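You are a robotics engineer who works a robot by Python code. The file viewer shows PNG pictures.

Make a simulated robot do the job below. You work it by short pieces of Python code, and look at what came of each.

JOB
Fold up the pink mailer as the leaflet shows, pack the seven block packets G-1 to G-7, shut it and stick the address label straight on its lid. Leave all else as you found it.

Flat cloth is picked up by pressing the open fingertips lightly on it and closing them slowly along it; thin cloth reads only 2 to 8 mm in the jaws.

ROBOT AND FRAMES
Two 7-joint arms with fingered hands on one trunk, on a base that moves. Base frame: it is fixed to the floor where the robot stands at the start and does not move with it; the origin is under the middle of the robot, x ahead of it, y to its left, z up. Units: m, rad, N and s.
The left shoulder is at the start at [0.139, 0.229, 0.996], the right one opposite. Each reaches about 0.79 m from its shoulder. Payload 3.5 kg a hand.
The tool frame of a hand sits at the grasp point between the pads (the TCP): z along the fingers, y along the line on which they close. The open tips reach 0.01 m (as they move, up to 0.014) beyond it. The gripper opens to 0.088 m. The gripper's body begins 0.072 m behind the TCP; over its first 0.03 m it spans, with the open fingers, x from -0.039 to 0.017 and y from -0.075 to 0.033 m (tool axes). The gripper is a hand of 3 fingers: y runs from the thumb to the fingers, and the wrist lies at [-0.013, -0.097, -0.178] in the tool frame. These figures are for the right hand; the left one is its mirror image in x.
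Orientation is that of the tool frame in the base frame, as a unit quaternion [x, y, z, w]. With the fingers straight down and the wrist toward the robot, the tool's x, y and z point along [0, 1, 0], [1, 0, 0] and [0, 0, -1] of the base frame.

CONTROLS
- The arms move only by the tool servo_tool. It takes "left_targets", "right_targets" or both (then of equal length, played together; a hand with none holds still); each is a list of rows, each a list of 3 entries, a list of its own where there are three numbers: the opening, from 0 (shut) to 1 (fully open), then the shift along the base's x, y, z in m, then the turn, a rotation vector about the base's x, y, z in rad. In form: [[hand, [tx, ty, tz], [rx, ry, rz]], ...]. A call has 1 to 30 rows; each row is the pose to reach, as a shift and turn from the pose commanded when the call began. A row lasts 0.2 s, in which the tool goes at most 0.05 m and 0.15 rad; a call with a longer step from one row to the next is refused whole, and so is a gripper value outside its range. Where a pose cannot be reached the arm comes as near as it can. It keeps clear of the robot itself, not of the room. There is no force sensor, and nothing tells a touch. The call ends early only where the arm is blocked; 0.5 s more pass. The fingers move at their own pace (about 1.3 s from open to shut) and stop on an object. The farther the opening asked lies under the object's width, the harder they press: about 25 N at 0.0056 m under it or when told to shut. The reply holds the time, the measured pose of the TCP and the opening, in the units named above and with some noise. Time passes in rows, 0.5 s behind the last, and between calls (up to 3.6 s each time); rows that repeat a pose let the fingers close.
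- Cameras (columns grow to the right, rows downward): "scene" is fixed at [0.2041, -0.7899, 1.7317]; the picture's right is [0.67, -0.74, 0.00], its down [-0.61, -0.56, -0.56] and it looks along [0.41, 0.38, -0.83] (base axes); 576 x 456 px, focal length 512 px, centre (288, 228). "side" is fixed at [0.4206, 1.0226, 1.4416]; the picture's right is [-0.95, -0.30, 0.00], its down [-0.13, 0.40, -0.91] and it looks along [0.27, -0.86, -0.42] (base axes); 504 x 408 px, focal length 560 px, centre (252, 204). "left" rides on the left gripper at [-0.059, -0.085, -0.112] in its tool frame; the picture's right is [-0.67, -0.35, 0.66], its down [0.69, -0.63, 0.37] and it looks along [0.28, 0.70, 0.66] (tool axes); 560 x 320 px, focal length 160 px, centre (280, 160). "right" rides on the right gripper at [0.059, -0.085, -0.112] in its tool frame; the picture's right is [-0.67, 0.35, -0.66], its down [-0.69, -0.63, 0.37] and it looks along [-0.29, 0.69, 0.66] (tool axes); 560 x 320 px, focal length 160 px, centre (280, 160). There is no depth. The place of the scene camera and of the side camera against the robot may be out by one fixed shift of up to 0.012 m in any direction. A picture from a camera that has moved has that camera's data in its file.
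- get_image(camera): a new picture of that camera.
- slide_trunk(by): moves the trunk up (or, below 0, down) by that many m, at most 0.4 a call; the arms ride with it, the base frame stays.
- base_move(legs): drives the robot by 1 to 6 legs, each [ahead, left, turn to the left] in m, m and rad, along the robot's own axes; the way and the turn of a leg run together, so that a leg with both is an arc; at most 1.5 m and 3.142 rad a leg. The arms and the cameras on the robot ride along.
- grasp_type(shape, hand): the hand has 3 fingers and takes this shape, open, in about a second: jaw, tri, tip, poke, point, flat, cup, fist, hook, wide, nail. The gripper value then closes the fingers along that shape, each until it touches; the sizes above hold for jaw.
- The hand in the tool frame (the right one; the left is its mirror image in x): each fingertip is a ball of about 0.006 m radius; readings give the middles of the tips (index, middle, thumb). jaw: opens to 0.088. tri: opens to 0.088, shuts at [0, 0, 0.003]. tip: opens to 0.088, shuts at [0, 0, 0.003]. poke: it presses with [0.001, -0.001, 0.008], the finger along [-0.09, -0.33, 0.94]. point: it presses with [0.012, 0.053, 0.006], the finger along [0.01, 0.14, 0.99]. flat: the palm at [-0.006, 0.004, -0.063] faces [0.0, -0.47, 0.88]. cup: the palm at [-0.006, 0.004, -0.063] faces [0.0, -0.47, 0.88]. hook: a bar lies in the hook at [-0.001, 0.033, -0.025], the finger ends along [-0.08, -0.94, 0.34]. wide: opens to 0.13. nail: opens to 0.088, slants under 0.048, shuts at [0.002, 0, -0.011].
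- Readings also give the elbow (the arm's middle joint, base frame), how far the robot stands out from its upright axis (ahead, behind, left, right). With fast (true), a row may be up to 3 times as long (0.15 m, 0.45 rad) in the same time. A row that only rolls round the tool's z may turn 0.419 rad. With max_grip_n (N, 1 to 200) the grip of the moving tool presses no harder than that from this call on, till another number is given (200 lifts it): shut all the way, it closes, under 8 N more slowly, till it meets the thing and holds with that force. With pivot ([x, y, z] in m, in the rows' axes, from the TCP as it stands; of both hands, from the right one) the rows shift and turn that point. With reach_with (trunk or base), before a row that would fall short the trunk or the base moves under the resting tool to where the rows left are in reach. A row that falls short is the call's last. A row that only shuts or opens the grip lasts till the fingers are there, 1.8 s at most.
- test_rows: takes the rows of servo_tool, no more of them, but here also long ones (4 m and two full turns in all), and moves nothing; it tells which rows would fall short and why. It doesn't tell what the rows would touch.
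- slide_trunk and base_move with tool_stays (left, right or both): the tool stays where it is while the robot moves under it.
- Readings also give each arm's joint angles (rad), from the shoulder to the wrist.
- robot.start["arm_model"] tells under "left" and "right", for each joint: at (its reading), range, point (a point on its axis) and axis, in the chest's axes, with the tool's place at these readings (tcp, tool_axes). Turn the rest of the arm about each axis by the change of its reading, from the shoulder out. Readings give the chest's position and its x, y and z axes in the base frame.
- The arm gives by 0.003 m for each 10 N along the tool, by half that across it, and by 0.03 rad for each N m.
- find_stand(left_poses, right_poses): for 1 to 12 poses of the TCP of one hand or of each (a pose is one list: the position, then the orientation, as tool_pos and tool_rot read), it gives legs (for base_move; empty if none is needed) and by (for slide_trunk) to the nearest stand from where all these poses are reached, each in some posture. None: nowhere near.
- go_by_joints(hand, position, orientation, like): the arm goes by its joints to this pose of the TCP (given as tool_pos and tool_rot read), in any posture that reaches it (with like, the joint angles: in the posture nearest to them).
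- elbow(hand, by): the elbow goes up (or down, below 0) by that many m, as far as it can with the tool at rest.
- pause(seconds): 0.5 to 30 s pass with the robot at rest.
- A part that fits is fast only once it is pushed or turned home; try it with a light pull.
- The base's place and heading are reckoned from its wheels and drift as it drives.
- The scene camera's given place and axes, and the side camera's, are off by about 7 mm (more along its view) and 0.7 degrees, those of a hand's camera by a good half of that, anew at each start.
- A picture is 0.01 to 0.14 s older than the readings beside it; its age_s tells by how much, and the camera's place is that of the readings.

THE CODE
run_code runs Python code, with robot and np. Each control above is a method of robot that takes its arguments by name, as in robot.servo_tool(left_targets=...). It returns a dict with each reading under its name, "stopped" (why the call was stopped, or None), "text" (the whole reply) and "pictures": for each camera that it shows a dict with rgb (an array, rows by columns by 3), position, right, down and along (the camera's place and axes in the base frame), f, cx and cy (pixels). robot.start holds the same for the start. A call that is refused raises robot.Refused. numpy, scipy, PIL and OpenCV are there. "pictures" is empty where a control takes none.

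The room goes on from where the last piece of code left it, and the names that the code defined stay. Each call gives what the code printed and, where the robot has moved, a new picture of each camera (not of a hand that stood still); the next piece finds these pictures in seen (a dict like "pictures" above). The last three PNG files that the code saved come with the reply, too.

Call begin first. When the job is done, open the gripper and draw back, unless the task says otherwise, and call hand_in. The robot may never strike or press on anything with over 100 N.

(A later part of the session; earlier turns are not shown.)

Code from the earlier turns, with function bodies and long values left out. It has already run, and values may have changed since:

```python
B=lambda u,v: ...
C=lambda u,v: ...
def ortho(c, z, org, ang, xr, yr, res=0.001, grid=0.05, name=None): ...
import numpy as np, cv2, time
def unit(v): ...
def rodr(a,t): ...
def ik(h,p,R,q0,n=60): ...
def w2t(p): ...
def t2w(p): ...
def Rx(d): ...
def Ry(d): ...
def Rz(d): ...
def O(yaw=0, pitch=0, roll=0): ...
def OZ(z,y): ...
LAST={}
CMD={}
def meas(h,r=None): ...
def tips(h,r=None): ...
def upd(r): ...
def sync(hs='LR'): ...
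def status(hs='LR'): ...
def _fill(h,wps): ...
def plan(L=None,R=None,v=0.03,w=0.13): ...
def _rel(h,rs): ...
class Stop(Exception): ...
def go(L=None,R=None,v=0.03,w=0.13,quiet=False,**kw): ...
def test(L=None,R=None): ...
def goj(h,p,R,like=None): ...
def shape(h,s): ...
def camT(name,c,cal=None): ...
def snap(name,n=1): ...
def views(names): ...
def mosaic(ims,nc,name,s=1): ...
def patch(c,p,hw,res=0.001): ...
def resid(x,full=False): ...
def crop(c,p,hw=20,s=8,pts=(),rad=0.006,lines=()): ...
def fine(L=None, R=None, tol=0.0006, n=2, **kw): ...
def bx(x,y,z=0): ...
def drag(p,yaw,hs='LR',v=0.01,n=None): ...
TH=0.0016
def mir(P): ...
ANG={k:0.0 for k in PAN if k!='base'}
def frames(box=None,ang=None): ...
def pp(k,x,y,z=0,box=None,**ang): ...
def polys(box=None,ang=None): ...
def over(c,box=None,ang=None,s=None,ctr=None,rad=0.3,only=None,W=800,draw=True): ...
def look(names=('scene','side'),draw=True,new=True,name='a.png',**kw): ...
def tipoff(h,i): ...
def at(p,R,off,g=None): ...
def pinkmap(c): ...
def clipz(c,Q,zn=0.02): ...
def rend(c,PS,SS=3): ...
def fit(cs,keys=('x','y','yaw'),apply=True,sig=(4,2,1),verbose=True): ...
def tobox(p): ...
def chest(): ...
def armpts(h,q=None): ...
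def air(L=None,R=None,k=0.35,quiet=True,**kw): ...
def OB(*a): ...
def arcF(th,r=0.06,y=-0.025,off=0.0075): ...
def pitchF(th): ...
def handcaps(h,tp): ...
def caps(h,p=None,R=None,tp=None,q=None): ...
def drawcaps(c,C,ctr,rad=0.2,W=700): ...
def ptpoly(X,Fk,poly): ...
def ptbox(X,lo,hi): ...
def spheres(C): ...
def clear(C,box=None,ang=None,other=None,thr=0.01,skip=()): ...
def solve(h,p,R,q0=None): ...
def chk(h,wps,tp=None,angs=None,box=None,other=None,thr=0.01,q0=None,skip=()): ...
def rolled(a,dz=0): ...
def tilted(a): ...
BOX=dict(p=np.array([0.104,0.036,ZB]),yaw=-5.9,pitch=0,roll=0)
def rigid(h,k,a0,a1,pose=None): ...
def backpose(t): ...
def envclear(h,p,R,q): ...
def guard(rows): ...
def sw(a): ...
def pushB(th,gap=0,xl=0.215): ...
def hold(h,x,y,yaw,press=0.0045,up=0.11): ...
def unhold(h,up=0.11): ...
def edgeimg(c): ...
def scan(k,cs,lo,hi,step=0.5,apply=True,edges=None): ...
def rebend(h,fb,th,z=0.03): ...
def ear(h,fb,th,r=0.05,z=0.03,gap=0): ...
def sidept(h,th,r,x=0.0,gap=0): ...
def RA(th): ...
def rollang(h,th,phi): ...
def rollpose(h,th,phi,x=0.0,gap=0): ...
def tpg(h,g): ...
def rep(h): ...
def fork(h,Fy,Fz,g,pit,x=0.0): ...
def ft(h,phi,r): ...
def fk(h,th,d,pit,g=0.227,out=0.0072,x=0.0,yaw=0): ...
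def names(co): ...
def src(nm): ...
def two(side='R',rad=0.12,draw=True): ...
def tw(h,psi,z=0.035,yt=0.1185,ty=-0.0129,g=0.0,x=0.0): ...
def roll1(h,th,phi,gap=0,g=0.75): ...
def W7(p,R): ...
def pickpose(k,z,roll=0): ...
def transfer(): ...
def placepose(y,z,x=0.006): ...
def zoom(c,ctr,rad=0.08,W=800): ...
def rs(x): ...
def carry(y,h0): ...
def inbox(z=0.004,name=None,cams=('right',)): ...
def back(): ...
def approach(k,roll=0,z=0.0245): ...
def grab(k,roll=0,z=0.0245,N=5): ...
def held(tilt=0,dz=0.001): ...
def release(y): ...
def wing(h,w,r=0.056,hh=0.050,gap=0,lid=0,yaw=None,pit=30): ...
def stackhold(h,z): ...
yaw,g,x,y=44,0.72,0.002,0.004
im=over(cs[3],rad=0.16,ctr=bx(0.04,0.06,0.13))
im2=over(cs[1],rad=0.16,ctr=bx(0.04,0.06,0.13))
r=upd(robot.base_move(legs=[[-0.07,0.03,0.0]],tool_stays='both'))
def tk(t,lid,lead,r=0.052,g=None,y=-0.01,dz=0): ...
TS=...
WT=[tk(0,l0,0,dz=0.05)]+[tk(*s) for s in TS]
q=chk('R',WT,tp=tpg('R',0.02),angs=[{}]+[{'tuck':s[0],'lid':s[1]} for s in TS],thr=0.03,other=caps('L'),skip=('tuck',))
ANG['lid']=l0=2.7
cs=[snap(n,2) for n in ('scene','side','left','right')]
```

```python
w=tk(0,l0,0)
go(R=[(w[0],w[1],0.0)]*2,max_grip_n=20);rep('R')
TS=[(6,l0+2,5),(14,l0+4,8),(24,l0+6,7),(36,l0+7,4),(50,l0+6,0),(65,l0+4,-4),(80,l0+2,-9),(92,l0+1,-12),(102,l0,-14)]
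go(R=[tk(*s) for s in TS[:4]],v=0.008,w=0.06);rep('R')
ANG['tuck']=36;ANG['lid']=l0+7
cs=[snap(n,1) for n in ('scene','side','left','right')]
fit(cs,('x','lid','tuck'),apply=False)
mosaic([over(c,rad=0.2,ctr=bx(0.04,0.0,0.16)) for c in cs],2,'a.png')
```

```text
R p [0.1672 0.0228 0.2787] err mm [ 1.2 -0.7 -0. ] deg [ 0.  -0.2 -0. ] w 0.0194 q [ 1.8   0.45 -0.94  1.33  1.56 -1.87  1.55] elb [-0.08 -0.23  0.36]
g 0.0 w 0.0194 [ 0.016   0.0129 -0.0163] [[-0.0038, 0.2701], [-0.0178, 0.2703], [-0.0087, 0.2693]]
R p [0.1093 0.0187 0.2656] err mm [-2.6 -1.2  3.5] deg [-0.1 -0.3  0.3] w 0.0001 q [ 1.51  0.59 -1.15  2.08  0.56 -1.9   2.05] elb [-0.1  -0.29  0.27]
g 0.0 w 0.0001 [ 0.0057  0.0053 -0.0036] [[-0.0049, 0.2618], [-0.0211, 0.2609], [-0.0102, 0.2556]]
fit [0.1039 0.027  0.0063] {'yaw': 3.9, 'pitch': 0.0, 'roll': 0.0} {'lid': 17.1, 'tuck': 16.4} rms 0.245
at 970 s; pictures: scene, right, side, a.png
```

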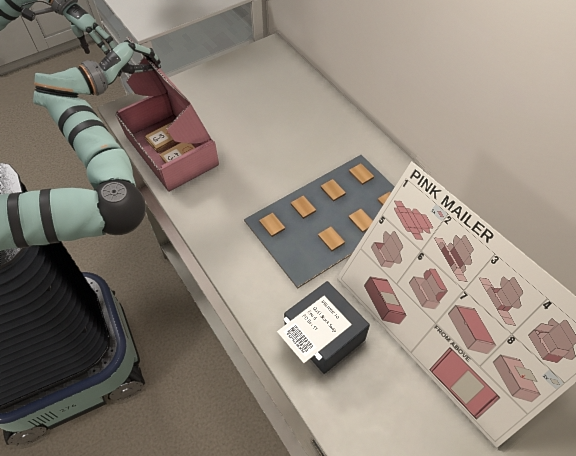

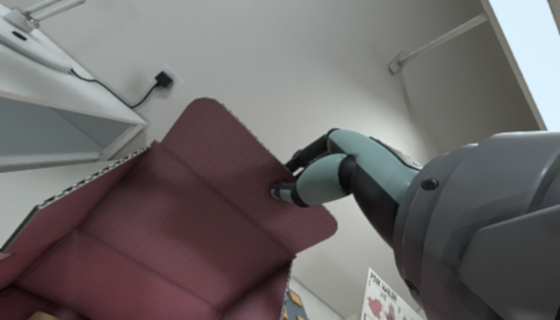

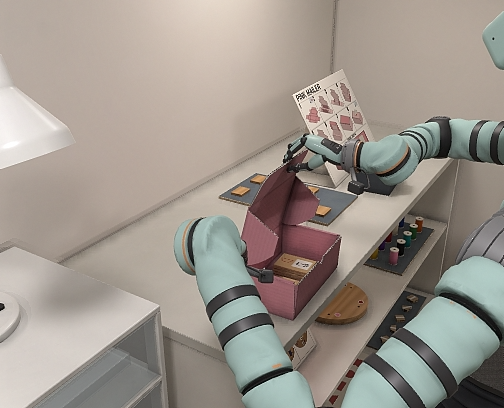

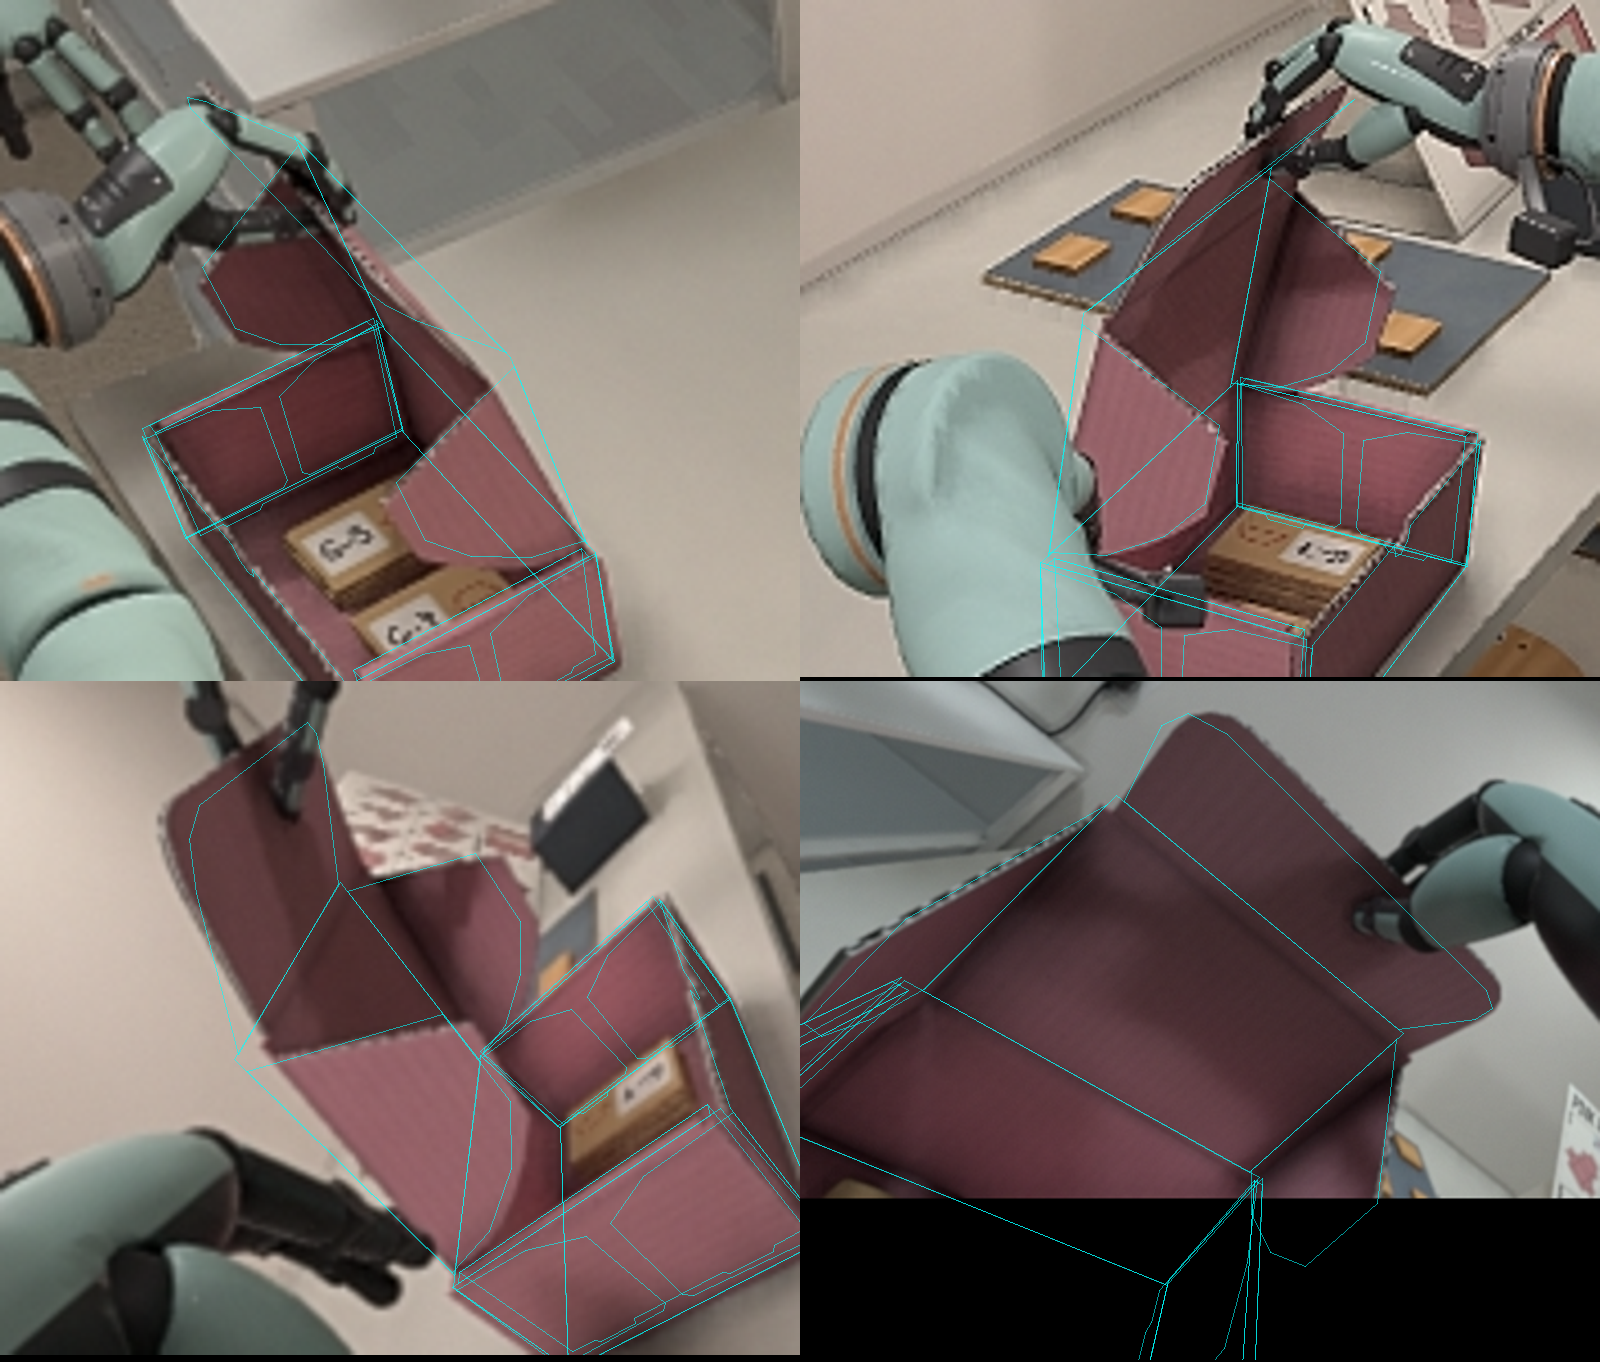

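```python
cs=[snap(n,2) for n in ('scene','side','left','right')]
ANG['tuck']=18;ANG['lid']=16
fit(cs,('x','y','yaw','B','lid','tuck'))
R0,t0=frames()['tuck'];T_=tips('R');print(((T_-t0)@R0).round(4))
mosaic([over(c,rad=0.2,ctr=bx(0.04,0.0,0.16)) for c in cs],2,'a.png')
```

```text
fit [0.1033 0.0256 0.0063] {'yaw': 2.3, 'pitch': 0.0, 'roll': 0.0} {'B': 86.8, 'lid': 20.6, 'tuck': 13.3} rms 0.188
[[ 0.3417 -0.0029 -0.007 ]
 [ 0.3404 -0.019  -0.0074]
 [ 0.3399 -0.0084  0.0021]]
at 970 s; pictures: a.png
```

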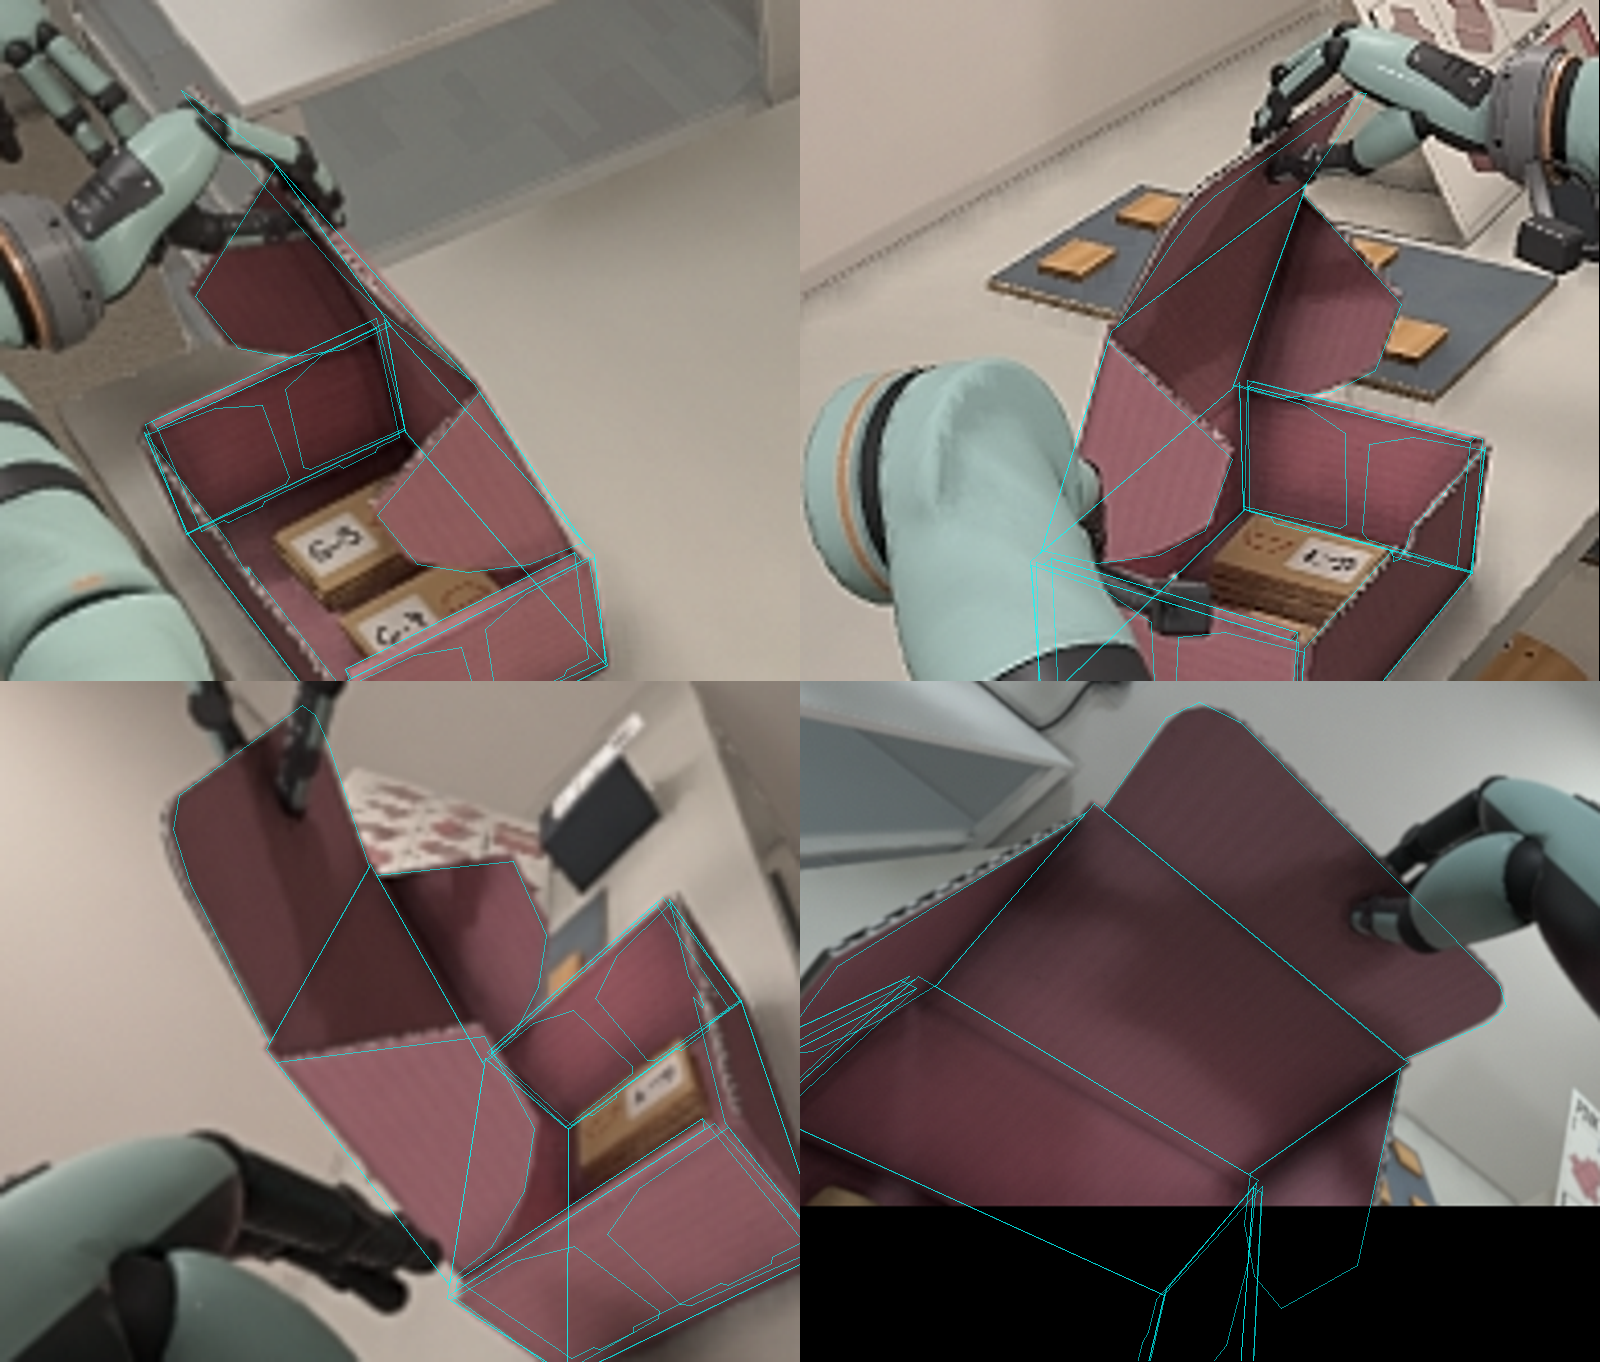

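```python
def wallhold(z,y=0.1105,x=-0.025,pit=35,g=0.8):
    return at(bx(x,y,z),OB(-90,pit),[0.002,0.0412,0.003],g)
wayL=[wallhold(0.13,0.17),wallhold(0.11,0.125),wallhold(0.10),wallhold(0.09)]
test(L=wayL);chk('L',wayL,tp=tpg('L',0.8),thr=0.02,other=caps('R',q=LAST['right_joint angles']))
air(L=wayL[:2],k=0.5)
air(L=wallhold(0.102,0.112),k=0.5,v=0.01,quiet=False);print(tobox(tips('L')).round(4))
cs=[snap(n,2) for n in ('scene','side','left','right')]
fit(cs[2:3],('x','y'),apply=False)
mosaic([over(c,rad=0.12,ctr=bx(-0.02,0.11,0.07)) for c in cs[:3]],3,'a.png',0.8)
```

```text
every row is in reach
left fingertips at the last pose, as now bent (base frame): [[0.653, 0.137, 0.88], [0.667, 0.134, 0.879], [0.676, 0.217, 0.823]]
0  [ 0.5  0.8  0.1  1.7  2.5 -1.7 -0.6] 
1  [ 0.5  0.7  0.1  1.7  2.3 -1.7 -0.6] 
2  [ 0.5  0.6  0.   1.7  2.3 -1.7 -0.6] eFL/tip0 19, SL/tip1 10, TL/tip1 9, IL/tip1 11, WL/tip1 13
3  [ 0.5  0.6  0.   1.7  2.3 -1.7 -0.6] eFL/tip0 9, SL/tip1 1, TL/tip1 -1, IL/tip1 3, WL/tip1 17
L p [0.07   0.1725 0.0889] err mm [-0.3  0.7  1.8] deg [-0.1 -0.  -0.1] w 0.0719 q [ 0.51  0.62  0.06  1.7   2.28 -1.67 -0.55] elb [-0.19  0.42  0.08]
[[-0.0323  0.113   0.1039]
 [-0.0183  0.1114  0.1046]
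 [-0.0262  0.1815  0.0567]]
fit [0.1015 0.0275 0.0063] {'yaw': 2.3, 'pitch': 0.0, 'roll': 0.0} {} rms 0.159
at 973 s; pictures: scene, left, side, a.png
```

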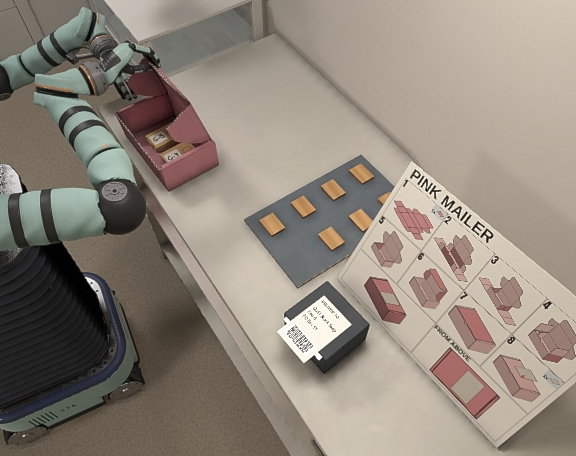

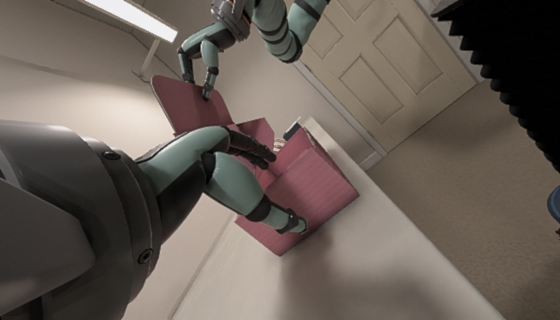

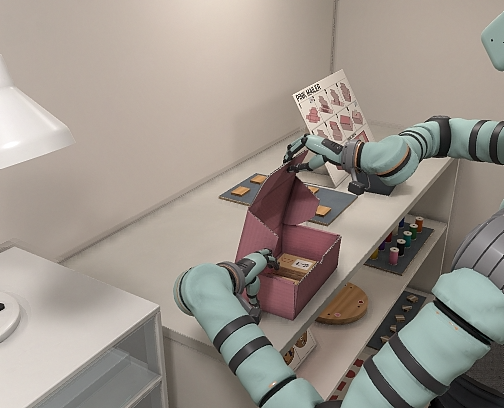

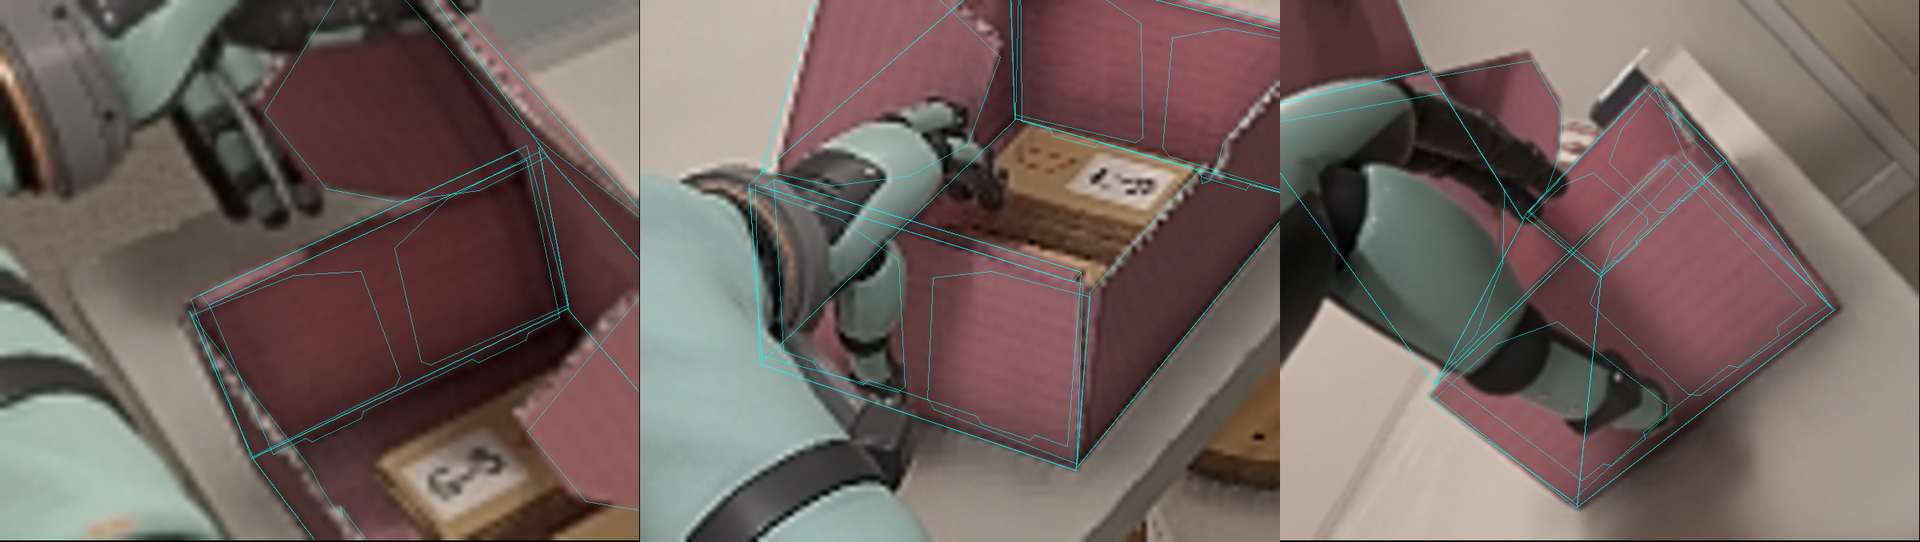

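```python
go(L=wallhold(0.092,0.1115),v=0.005);print(tobox(tips('L')).round(4).tolist())
go(L=wallhold(0.085,0.1115),v=0.004);print(tobox(tips('L')).round(4).tolist())
ANG['B']=88.5;ANG['lid']=18.5;ANG['tuck']=14
def tk(t,lid,lead,r=0.0535,g=None,y=-0.009,dz=0):
    p=pp('tuck',0.287+r+dz,y,-TH/2,lid=lid,tuck=t)
    return at(p,OB(1,ANG['B']+lid-90+t+lead),[-0.002,0.0008,0.003],g)
print(tk(14,18.5,14)[0],meas('R')[0],CMD['R'][0])
TS=[(24,16,9),(36,13,4),(50,10,0),(65,7,-4),(80,5,-9),(92,4,-12),(102,3,-14)]
go(R=[tk(*s) for s in TS[:3]],v=0.006,w=0.06);rep('R')
ANG['tuck']=45;ANG['lid']=11
cs=[snap(n,1) for n in ('scene','side','left','right')]
fit(cs,('x','B','lid','tuck'),apply=False)
mosaic([over(c,rad=0.2,ctr=bx(0.04,0.0,0.16)) for c in cs],2,'a.png')
```

```text
L p [0.07   0.1714 0.078 ] err mm [-0.4  0.   0.9] deg [-0.1 -0.  -0.1] w 0.0719 q [ 0.5   0.6   0.06  1.68  2.27 -1.67 -0.58] elb [-0.19  0.42  0.08]
[[-0.0324, 0.1119, 0.093], [-0.0184, 0.1103, 0.0937], [-0.0263, 0.1804, 0.0458]]
L p [0.0696 0.1715 0.0727] err mm [-0.7  0.2  2.6] deg [-0.2  0.   0. ] w 0.0721 q [ 0.49  0.6   0.06  1.67  2.26 -1.67 -0.6 ] elb [-0.19  0.42  0.08]
[[-0.0325, 0.1114, 0.0881], [-0.0187, 0.1105, 0.0885], [-0.0267, 0.1805, 0.0404]]
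[0.1058 0.0186 0.2656] [0.1102 0.0155 0.2652] [0.1119 0.0198 0.2621]
R p [0.1034 0.0184 0.2553] err mm [-3.5 -0.3  3.5] deg [-0.2 -0.7  0.4] w 0.0001 q [ 1.48  0.59 -1.27  2.09  0.3  -1.92  2.15] elb [-0.11 -0.3   0.26]
g 0.0 w 0.0001 [ 0.006   0.0045 -0.0042] [[-0.0025, 0.2528], [-0.0159, 0.2502], [-0.0071, 0.2444]]
fit [0.1031 0.0256 0.0063] {'yaw': 2.3, 'pitch': 0.0, 'roll': 0.0} {'B': 87.8, 'lid': 15.2, 'tuck': 36.8} rms 0.18
at 977 s; pictures: scene, right, left, side, a.png
```

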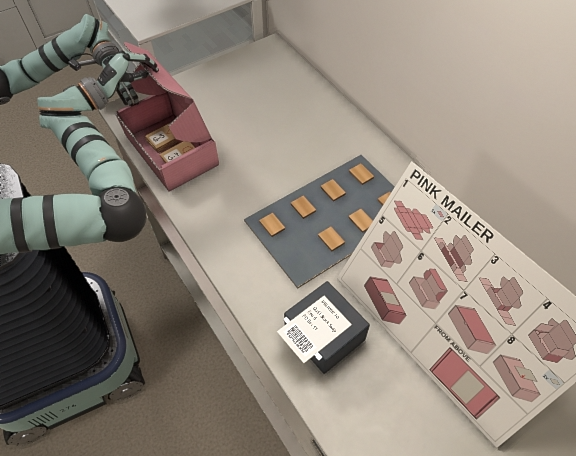

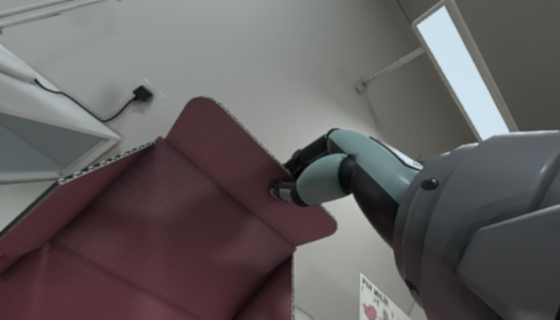

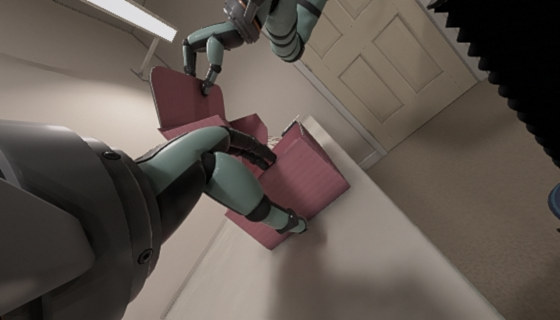

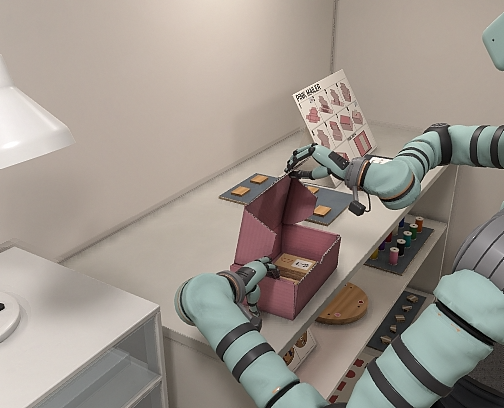

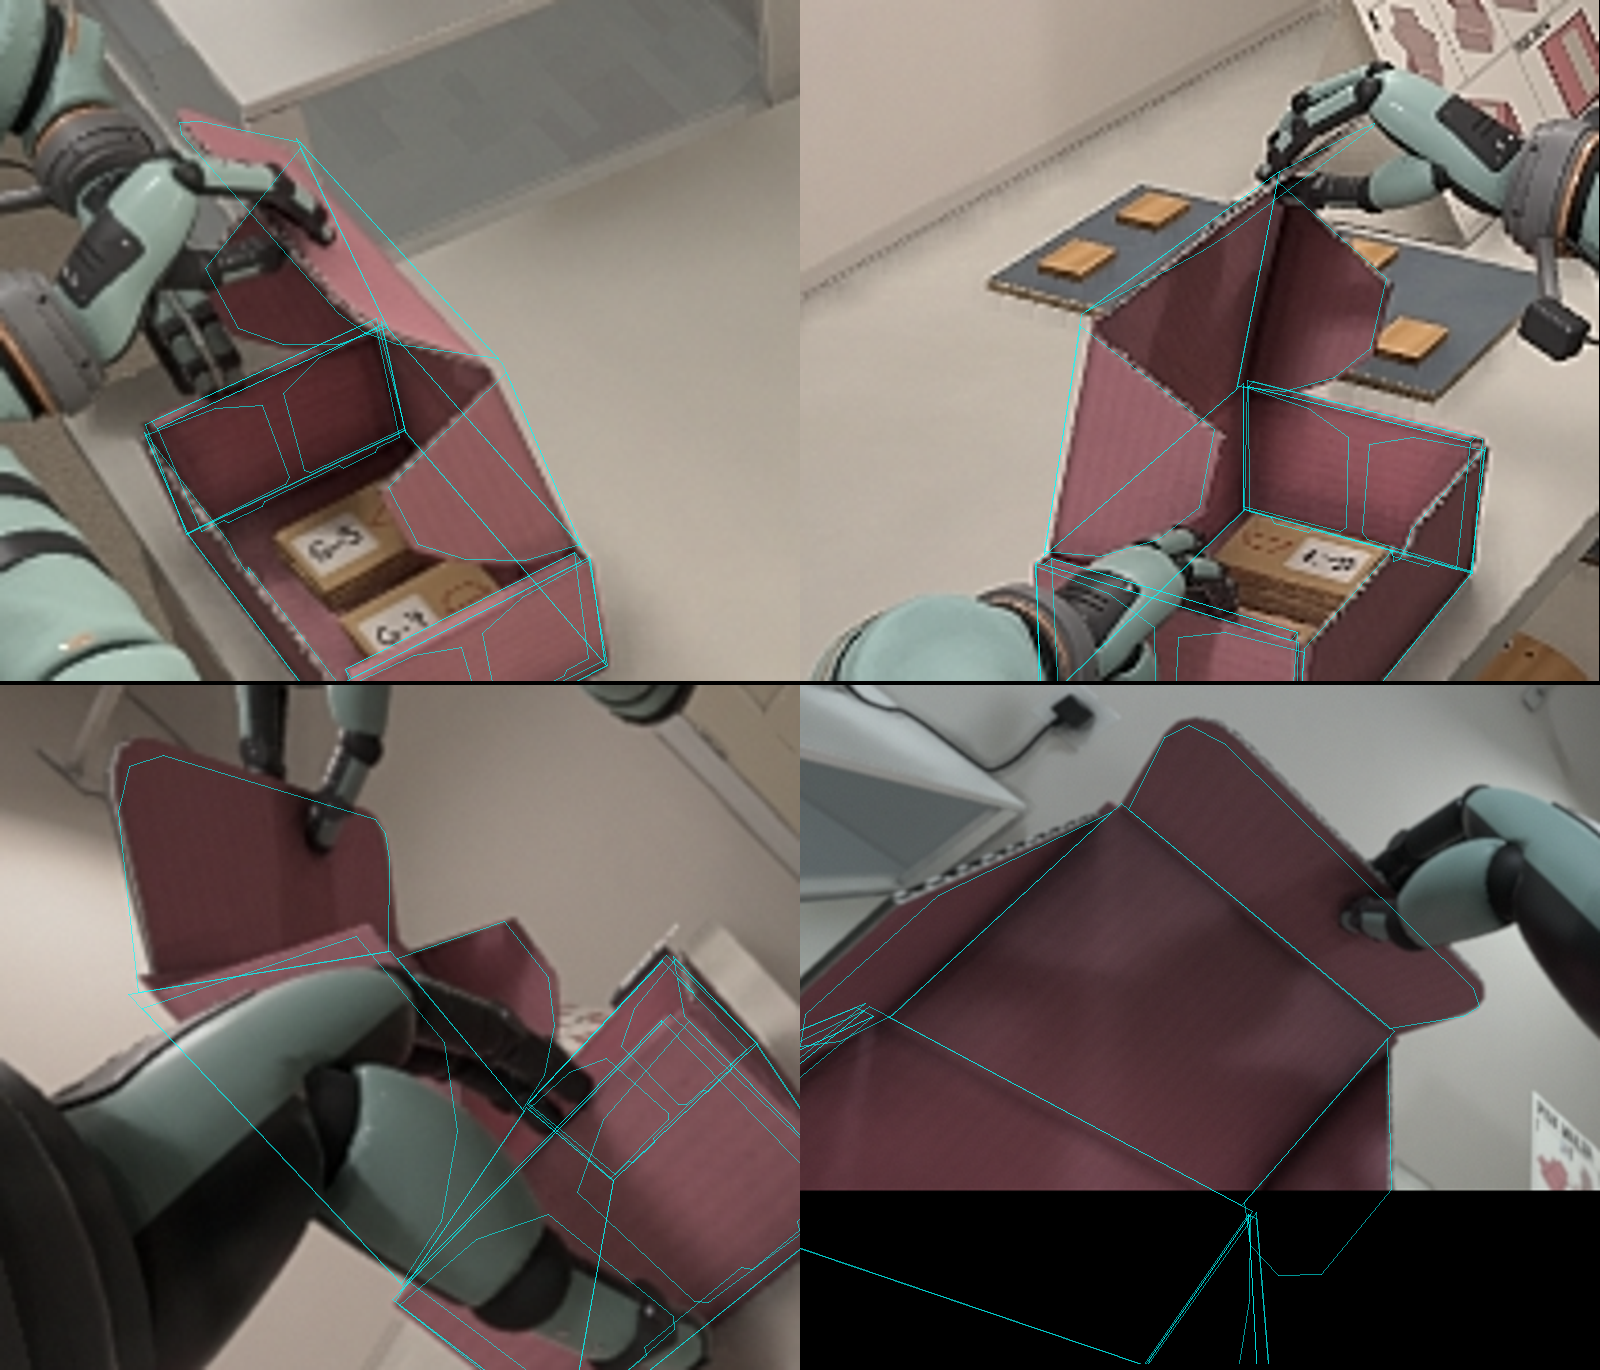

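```python
go(L=wallhold(0.083,0.1115),v=0.004);print(tobox(tips('L')).round(4).tolist())
go(R=[tk(*s) for s in TS[3:5]],v=0.006,w=0.06);rep('R')
ANG['tuck']=72;ANG['lid']=8
cs=[snap(n,1) for n in ('scene','side','left','right')]
fit(cs,('B','lid','tuck'),apply=True)
R0,t0=frames()['tuck'];T_=tips('R');print(((T_-t0)@R0).round(4))
mosaic([over(c,rad=0.2,ctr=bx(0.04,0.0,0.16)) for c in cs],2,'a.png')
```

```text
L p [0.0695 0.1709 0.0723] err mm [-0.9 -0.4  4.2] deg [-0.6 -0.1  0.1] w 0.0718 q [ 0.49  0.59  0.06  1.67  2.26 -1.67 -0.6 ] elb [-0.2   0.41  0.08]
[[-0.0331, 0.1105, 0.0886], [-0.0196, 0.1107, 0.0875], [-0.0269, 0.1798, 0.0398]]
R p [0.1078 0.0168 0.2332] err mm [-2.9 -2.   2.8] deg [ 0.  -0.3  0.2] w 0.0001 q [ 1.42  0.55 -1.45  1.97 -0.1  -1.94  2.34] elb [-0.11 -0.29  0.24]
g 0.0 w 0.0001 [ 0.0033  0.0043 -0.0055] [[-0.0049, 0.2298], [-0.0178, 0.2303], [-0.0093, 0.2208]]
fit [0.1033 0.0256 0.0063] {'yaw': 2.3, 'pitch': 0.0, 'roll': 0.0} {'B': 86.0, 'lid': 11.3, 'tuck': 72.9} rms 0.275
[[ 0.3403 -0.0049 -0.0045]
 [ 0.3382 -0.0178 -0.0054]
 [ 0.3392 -0.0093  0.0044]]
at 979 s; pictures: scene, right, side, a.png
```

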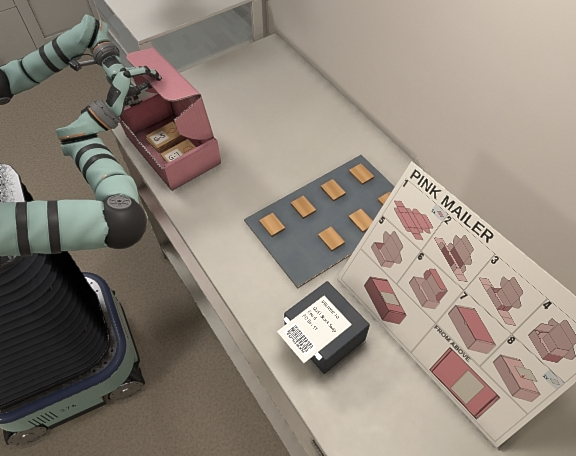

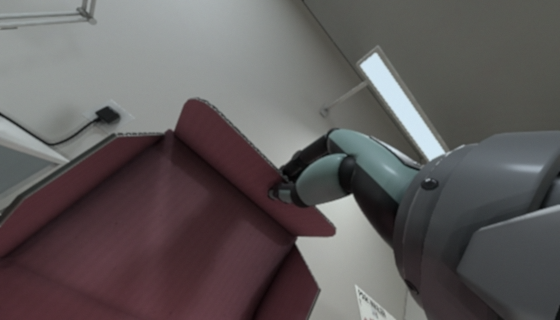

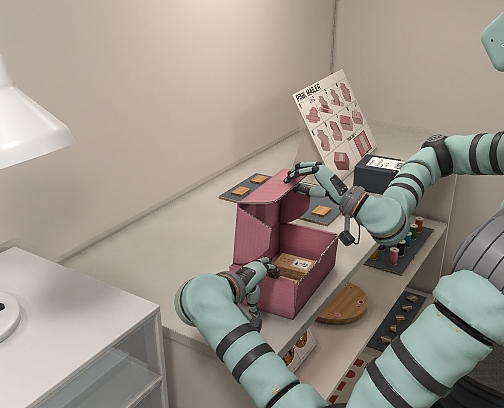

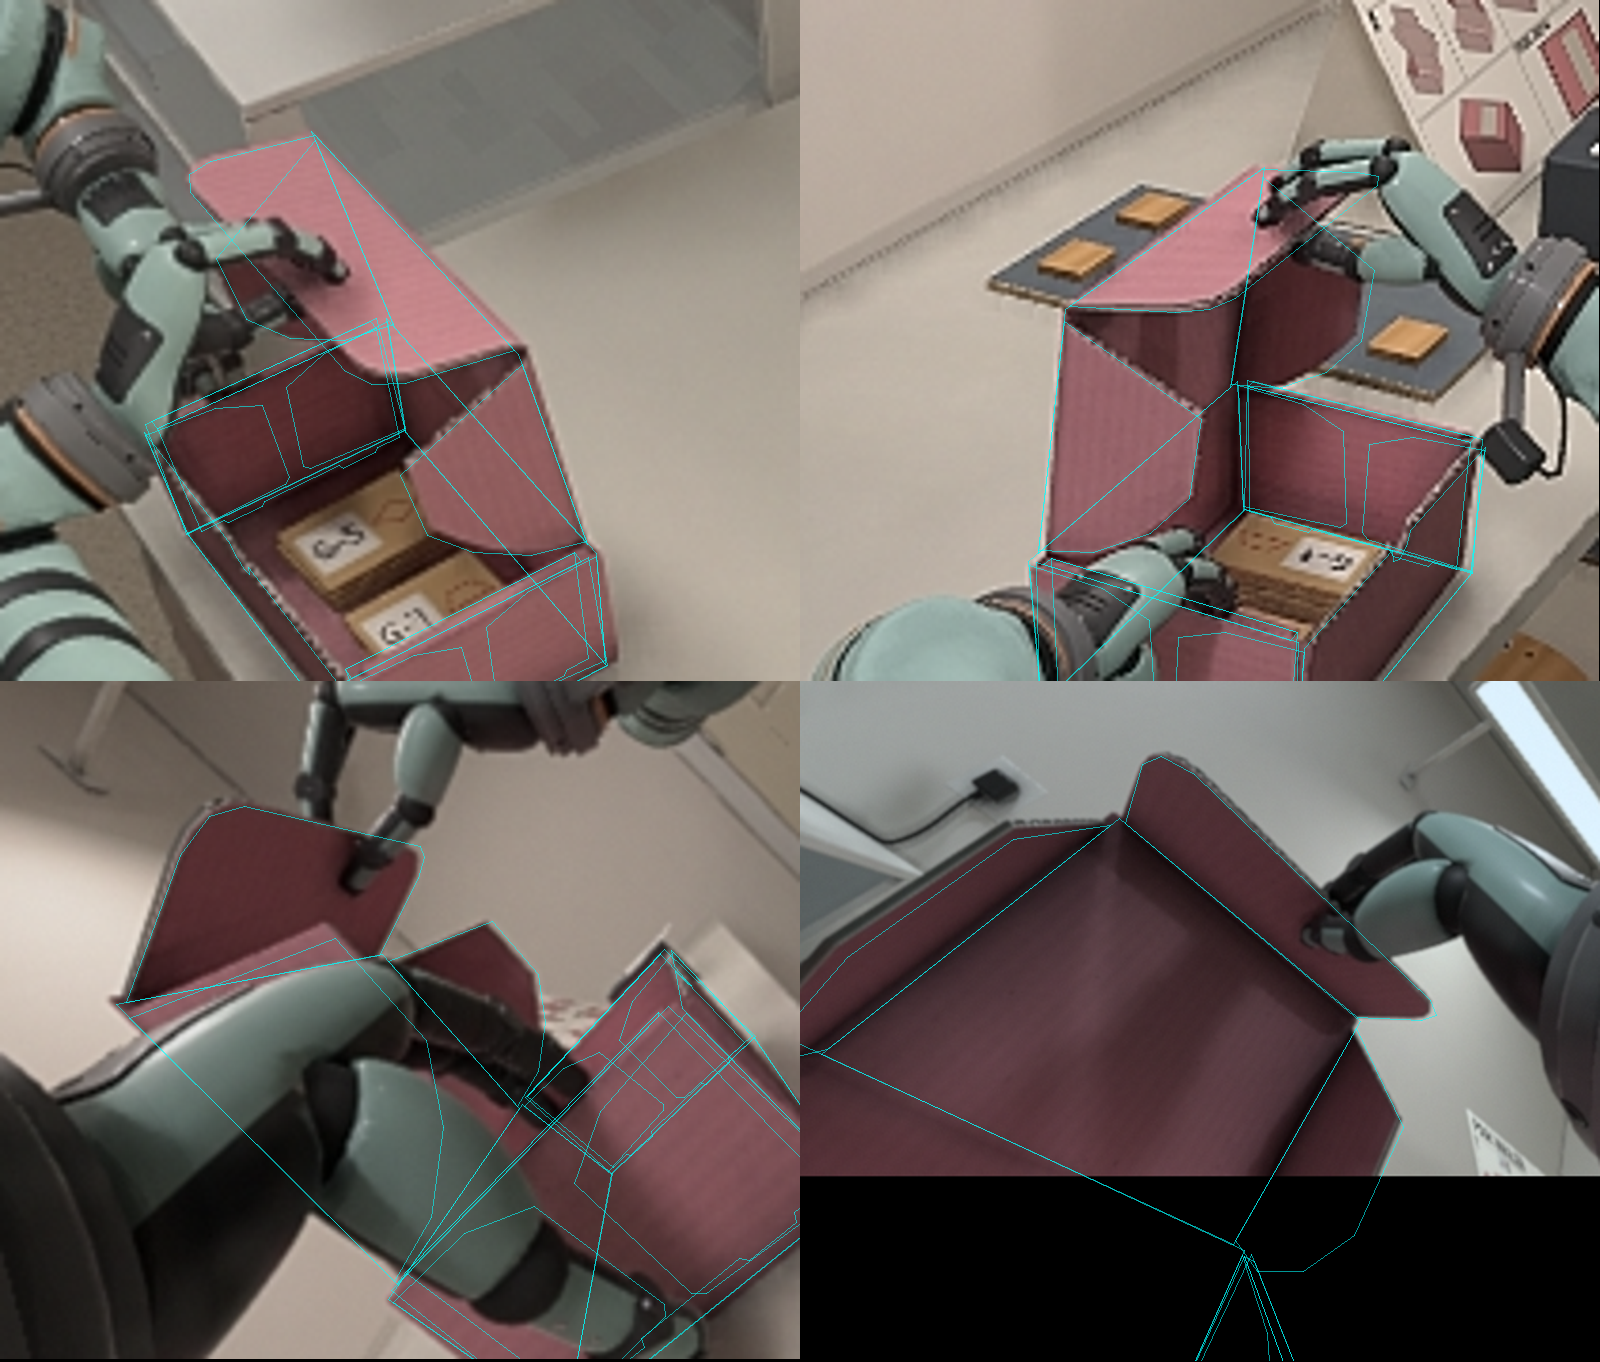

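```python
fit(cs,('x','y','yaw','B','lid','tuck'),apply=True)
R0,t0=frames()['tuck'];T_=tips('R');print(((T_-t0)@R0).round(4))
def tk(t,lid,lead,r=0.052,g=None,y=-0.009,dz=0):
    p=pp('tuck',0.287+r+dz,y,-TH/2,lid=lid,tuck=t)
    return at(p,OB(-0.5,ANG['B']+lid-90+t+lead),[-0.002,0.0,0.003],g)
l1=ANG['lid'];print(tk(ANG['tuck'],l1,-3)[0],meas('R')[0],CMD['R'][0])
TS2=[(90,l1-2,-8),(104,l1-3,-12)]
WT=[tk(*s) for s in TS2]
test(R=WT);q=chk('R',WT,angs=[{'tuck':s[0],'lid':s[1]} for s in TS2],thr=0.03,other=caps('L'),skip=('tuck',))
```

```text
fit [0.1072 0.0268 0.0063] {'yaw': 4.3, 'pitch': 0.0, 'roll': 0.0} {'B': 89.4, 'lid': 6.8, 'tuck': 74.3} rms 0.131
[[ 0.3421 -0.006  -0.0041]
 [ 0.3404 -0.019  -0.0049]
 [ 0.3412 -0.0104  0.0049]]
[0.1093 0.0199 0.233 ] [0.1078 0.0168 0.2332] [0.1107 0.0188 0.2304]
every row is in reach
right fingertips at the last pose, as now bent (base frame): [[0.679, 0.022, 0.989], [0.678, 0.01, 0.989], [0.68, 0.018, 0.979]]
0  [ 1.4  0.5 -1.5  1.8 -0.3 -2.   2.5] 
1  [ 1.3  0.4 -1.6  1.6 -0.5 -2.   2.6] F/cam 12
at 979 s; pictures: scene, side
```

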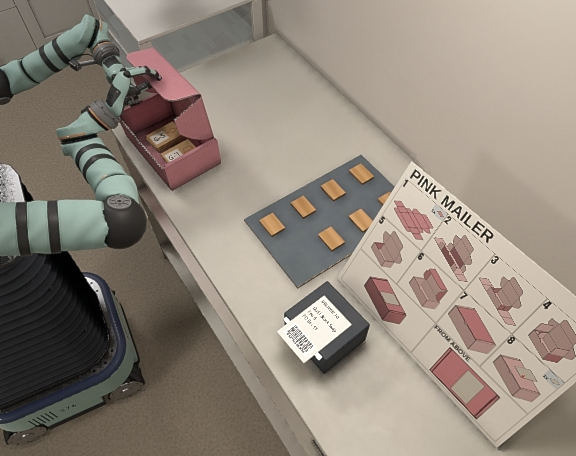

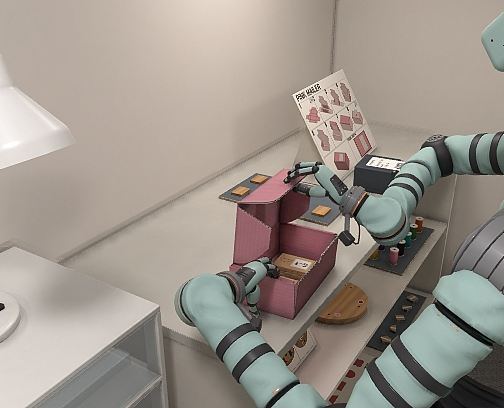

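```python
TS2=[(82,l1-1,-6),(92,l1-2,-10),(105,l1-3,-16)]
go(R=[tk(*s,r=0.054) for s in TS2],v=0.005,w=0.06);rep('R')
ANG['tuck']=100;ANG['lid']=5
cs=[snap(n,1) for n in ('scene','side','left','right')]
fit(cs,('x','y','yaw','B','lid','tuck'),apply=True)
R0,t0=frames()['tuck'];T_=tips('R');print(((T_-t0)@R0).round(4))
mosaic([over(c,rad=0.2,ctr=bx(0.04,0.0,0.14)) for c in cs],2,'a.png')
```

```text
R p [0.1149 0.0195 0.2098] err mm [-1.1 -1.   2.5] deg [-0.4 -0.4  0.5] w 0.0001 q [ 1.36  0.46 -1.58  1.7  -0.46 -2.01  2.58] elb [-0.11 -0.27  0.21]
g 0.0 w 0.0001 [ 0.003   0.0038 -0.0067] [[-0.0069, 0.2066], [-0.0178, 0.2075], [-0.0087, 0.197]]
fit [0.1086 0.0273 0.0063] {'yaw': 4.7, 'pitch': 0.0, 'roll': 0.0} {'B': 89.5, 'lid': 4.7, 'tuck': 100.5} rms 0.139
[[ 0.3414 -0.0074 -0.0034]
 [ 0.3396 -0.0183 -0.0039]
 [ 0.3411 -0.0092  0.0066]]
at 981 s; pictures: scene, right, side, a.png
```

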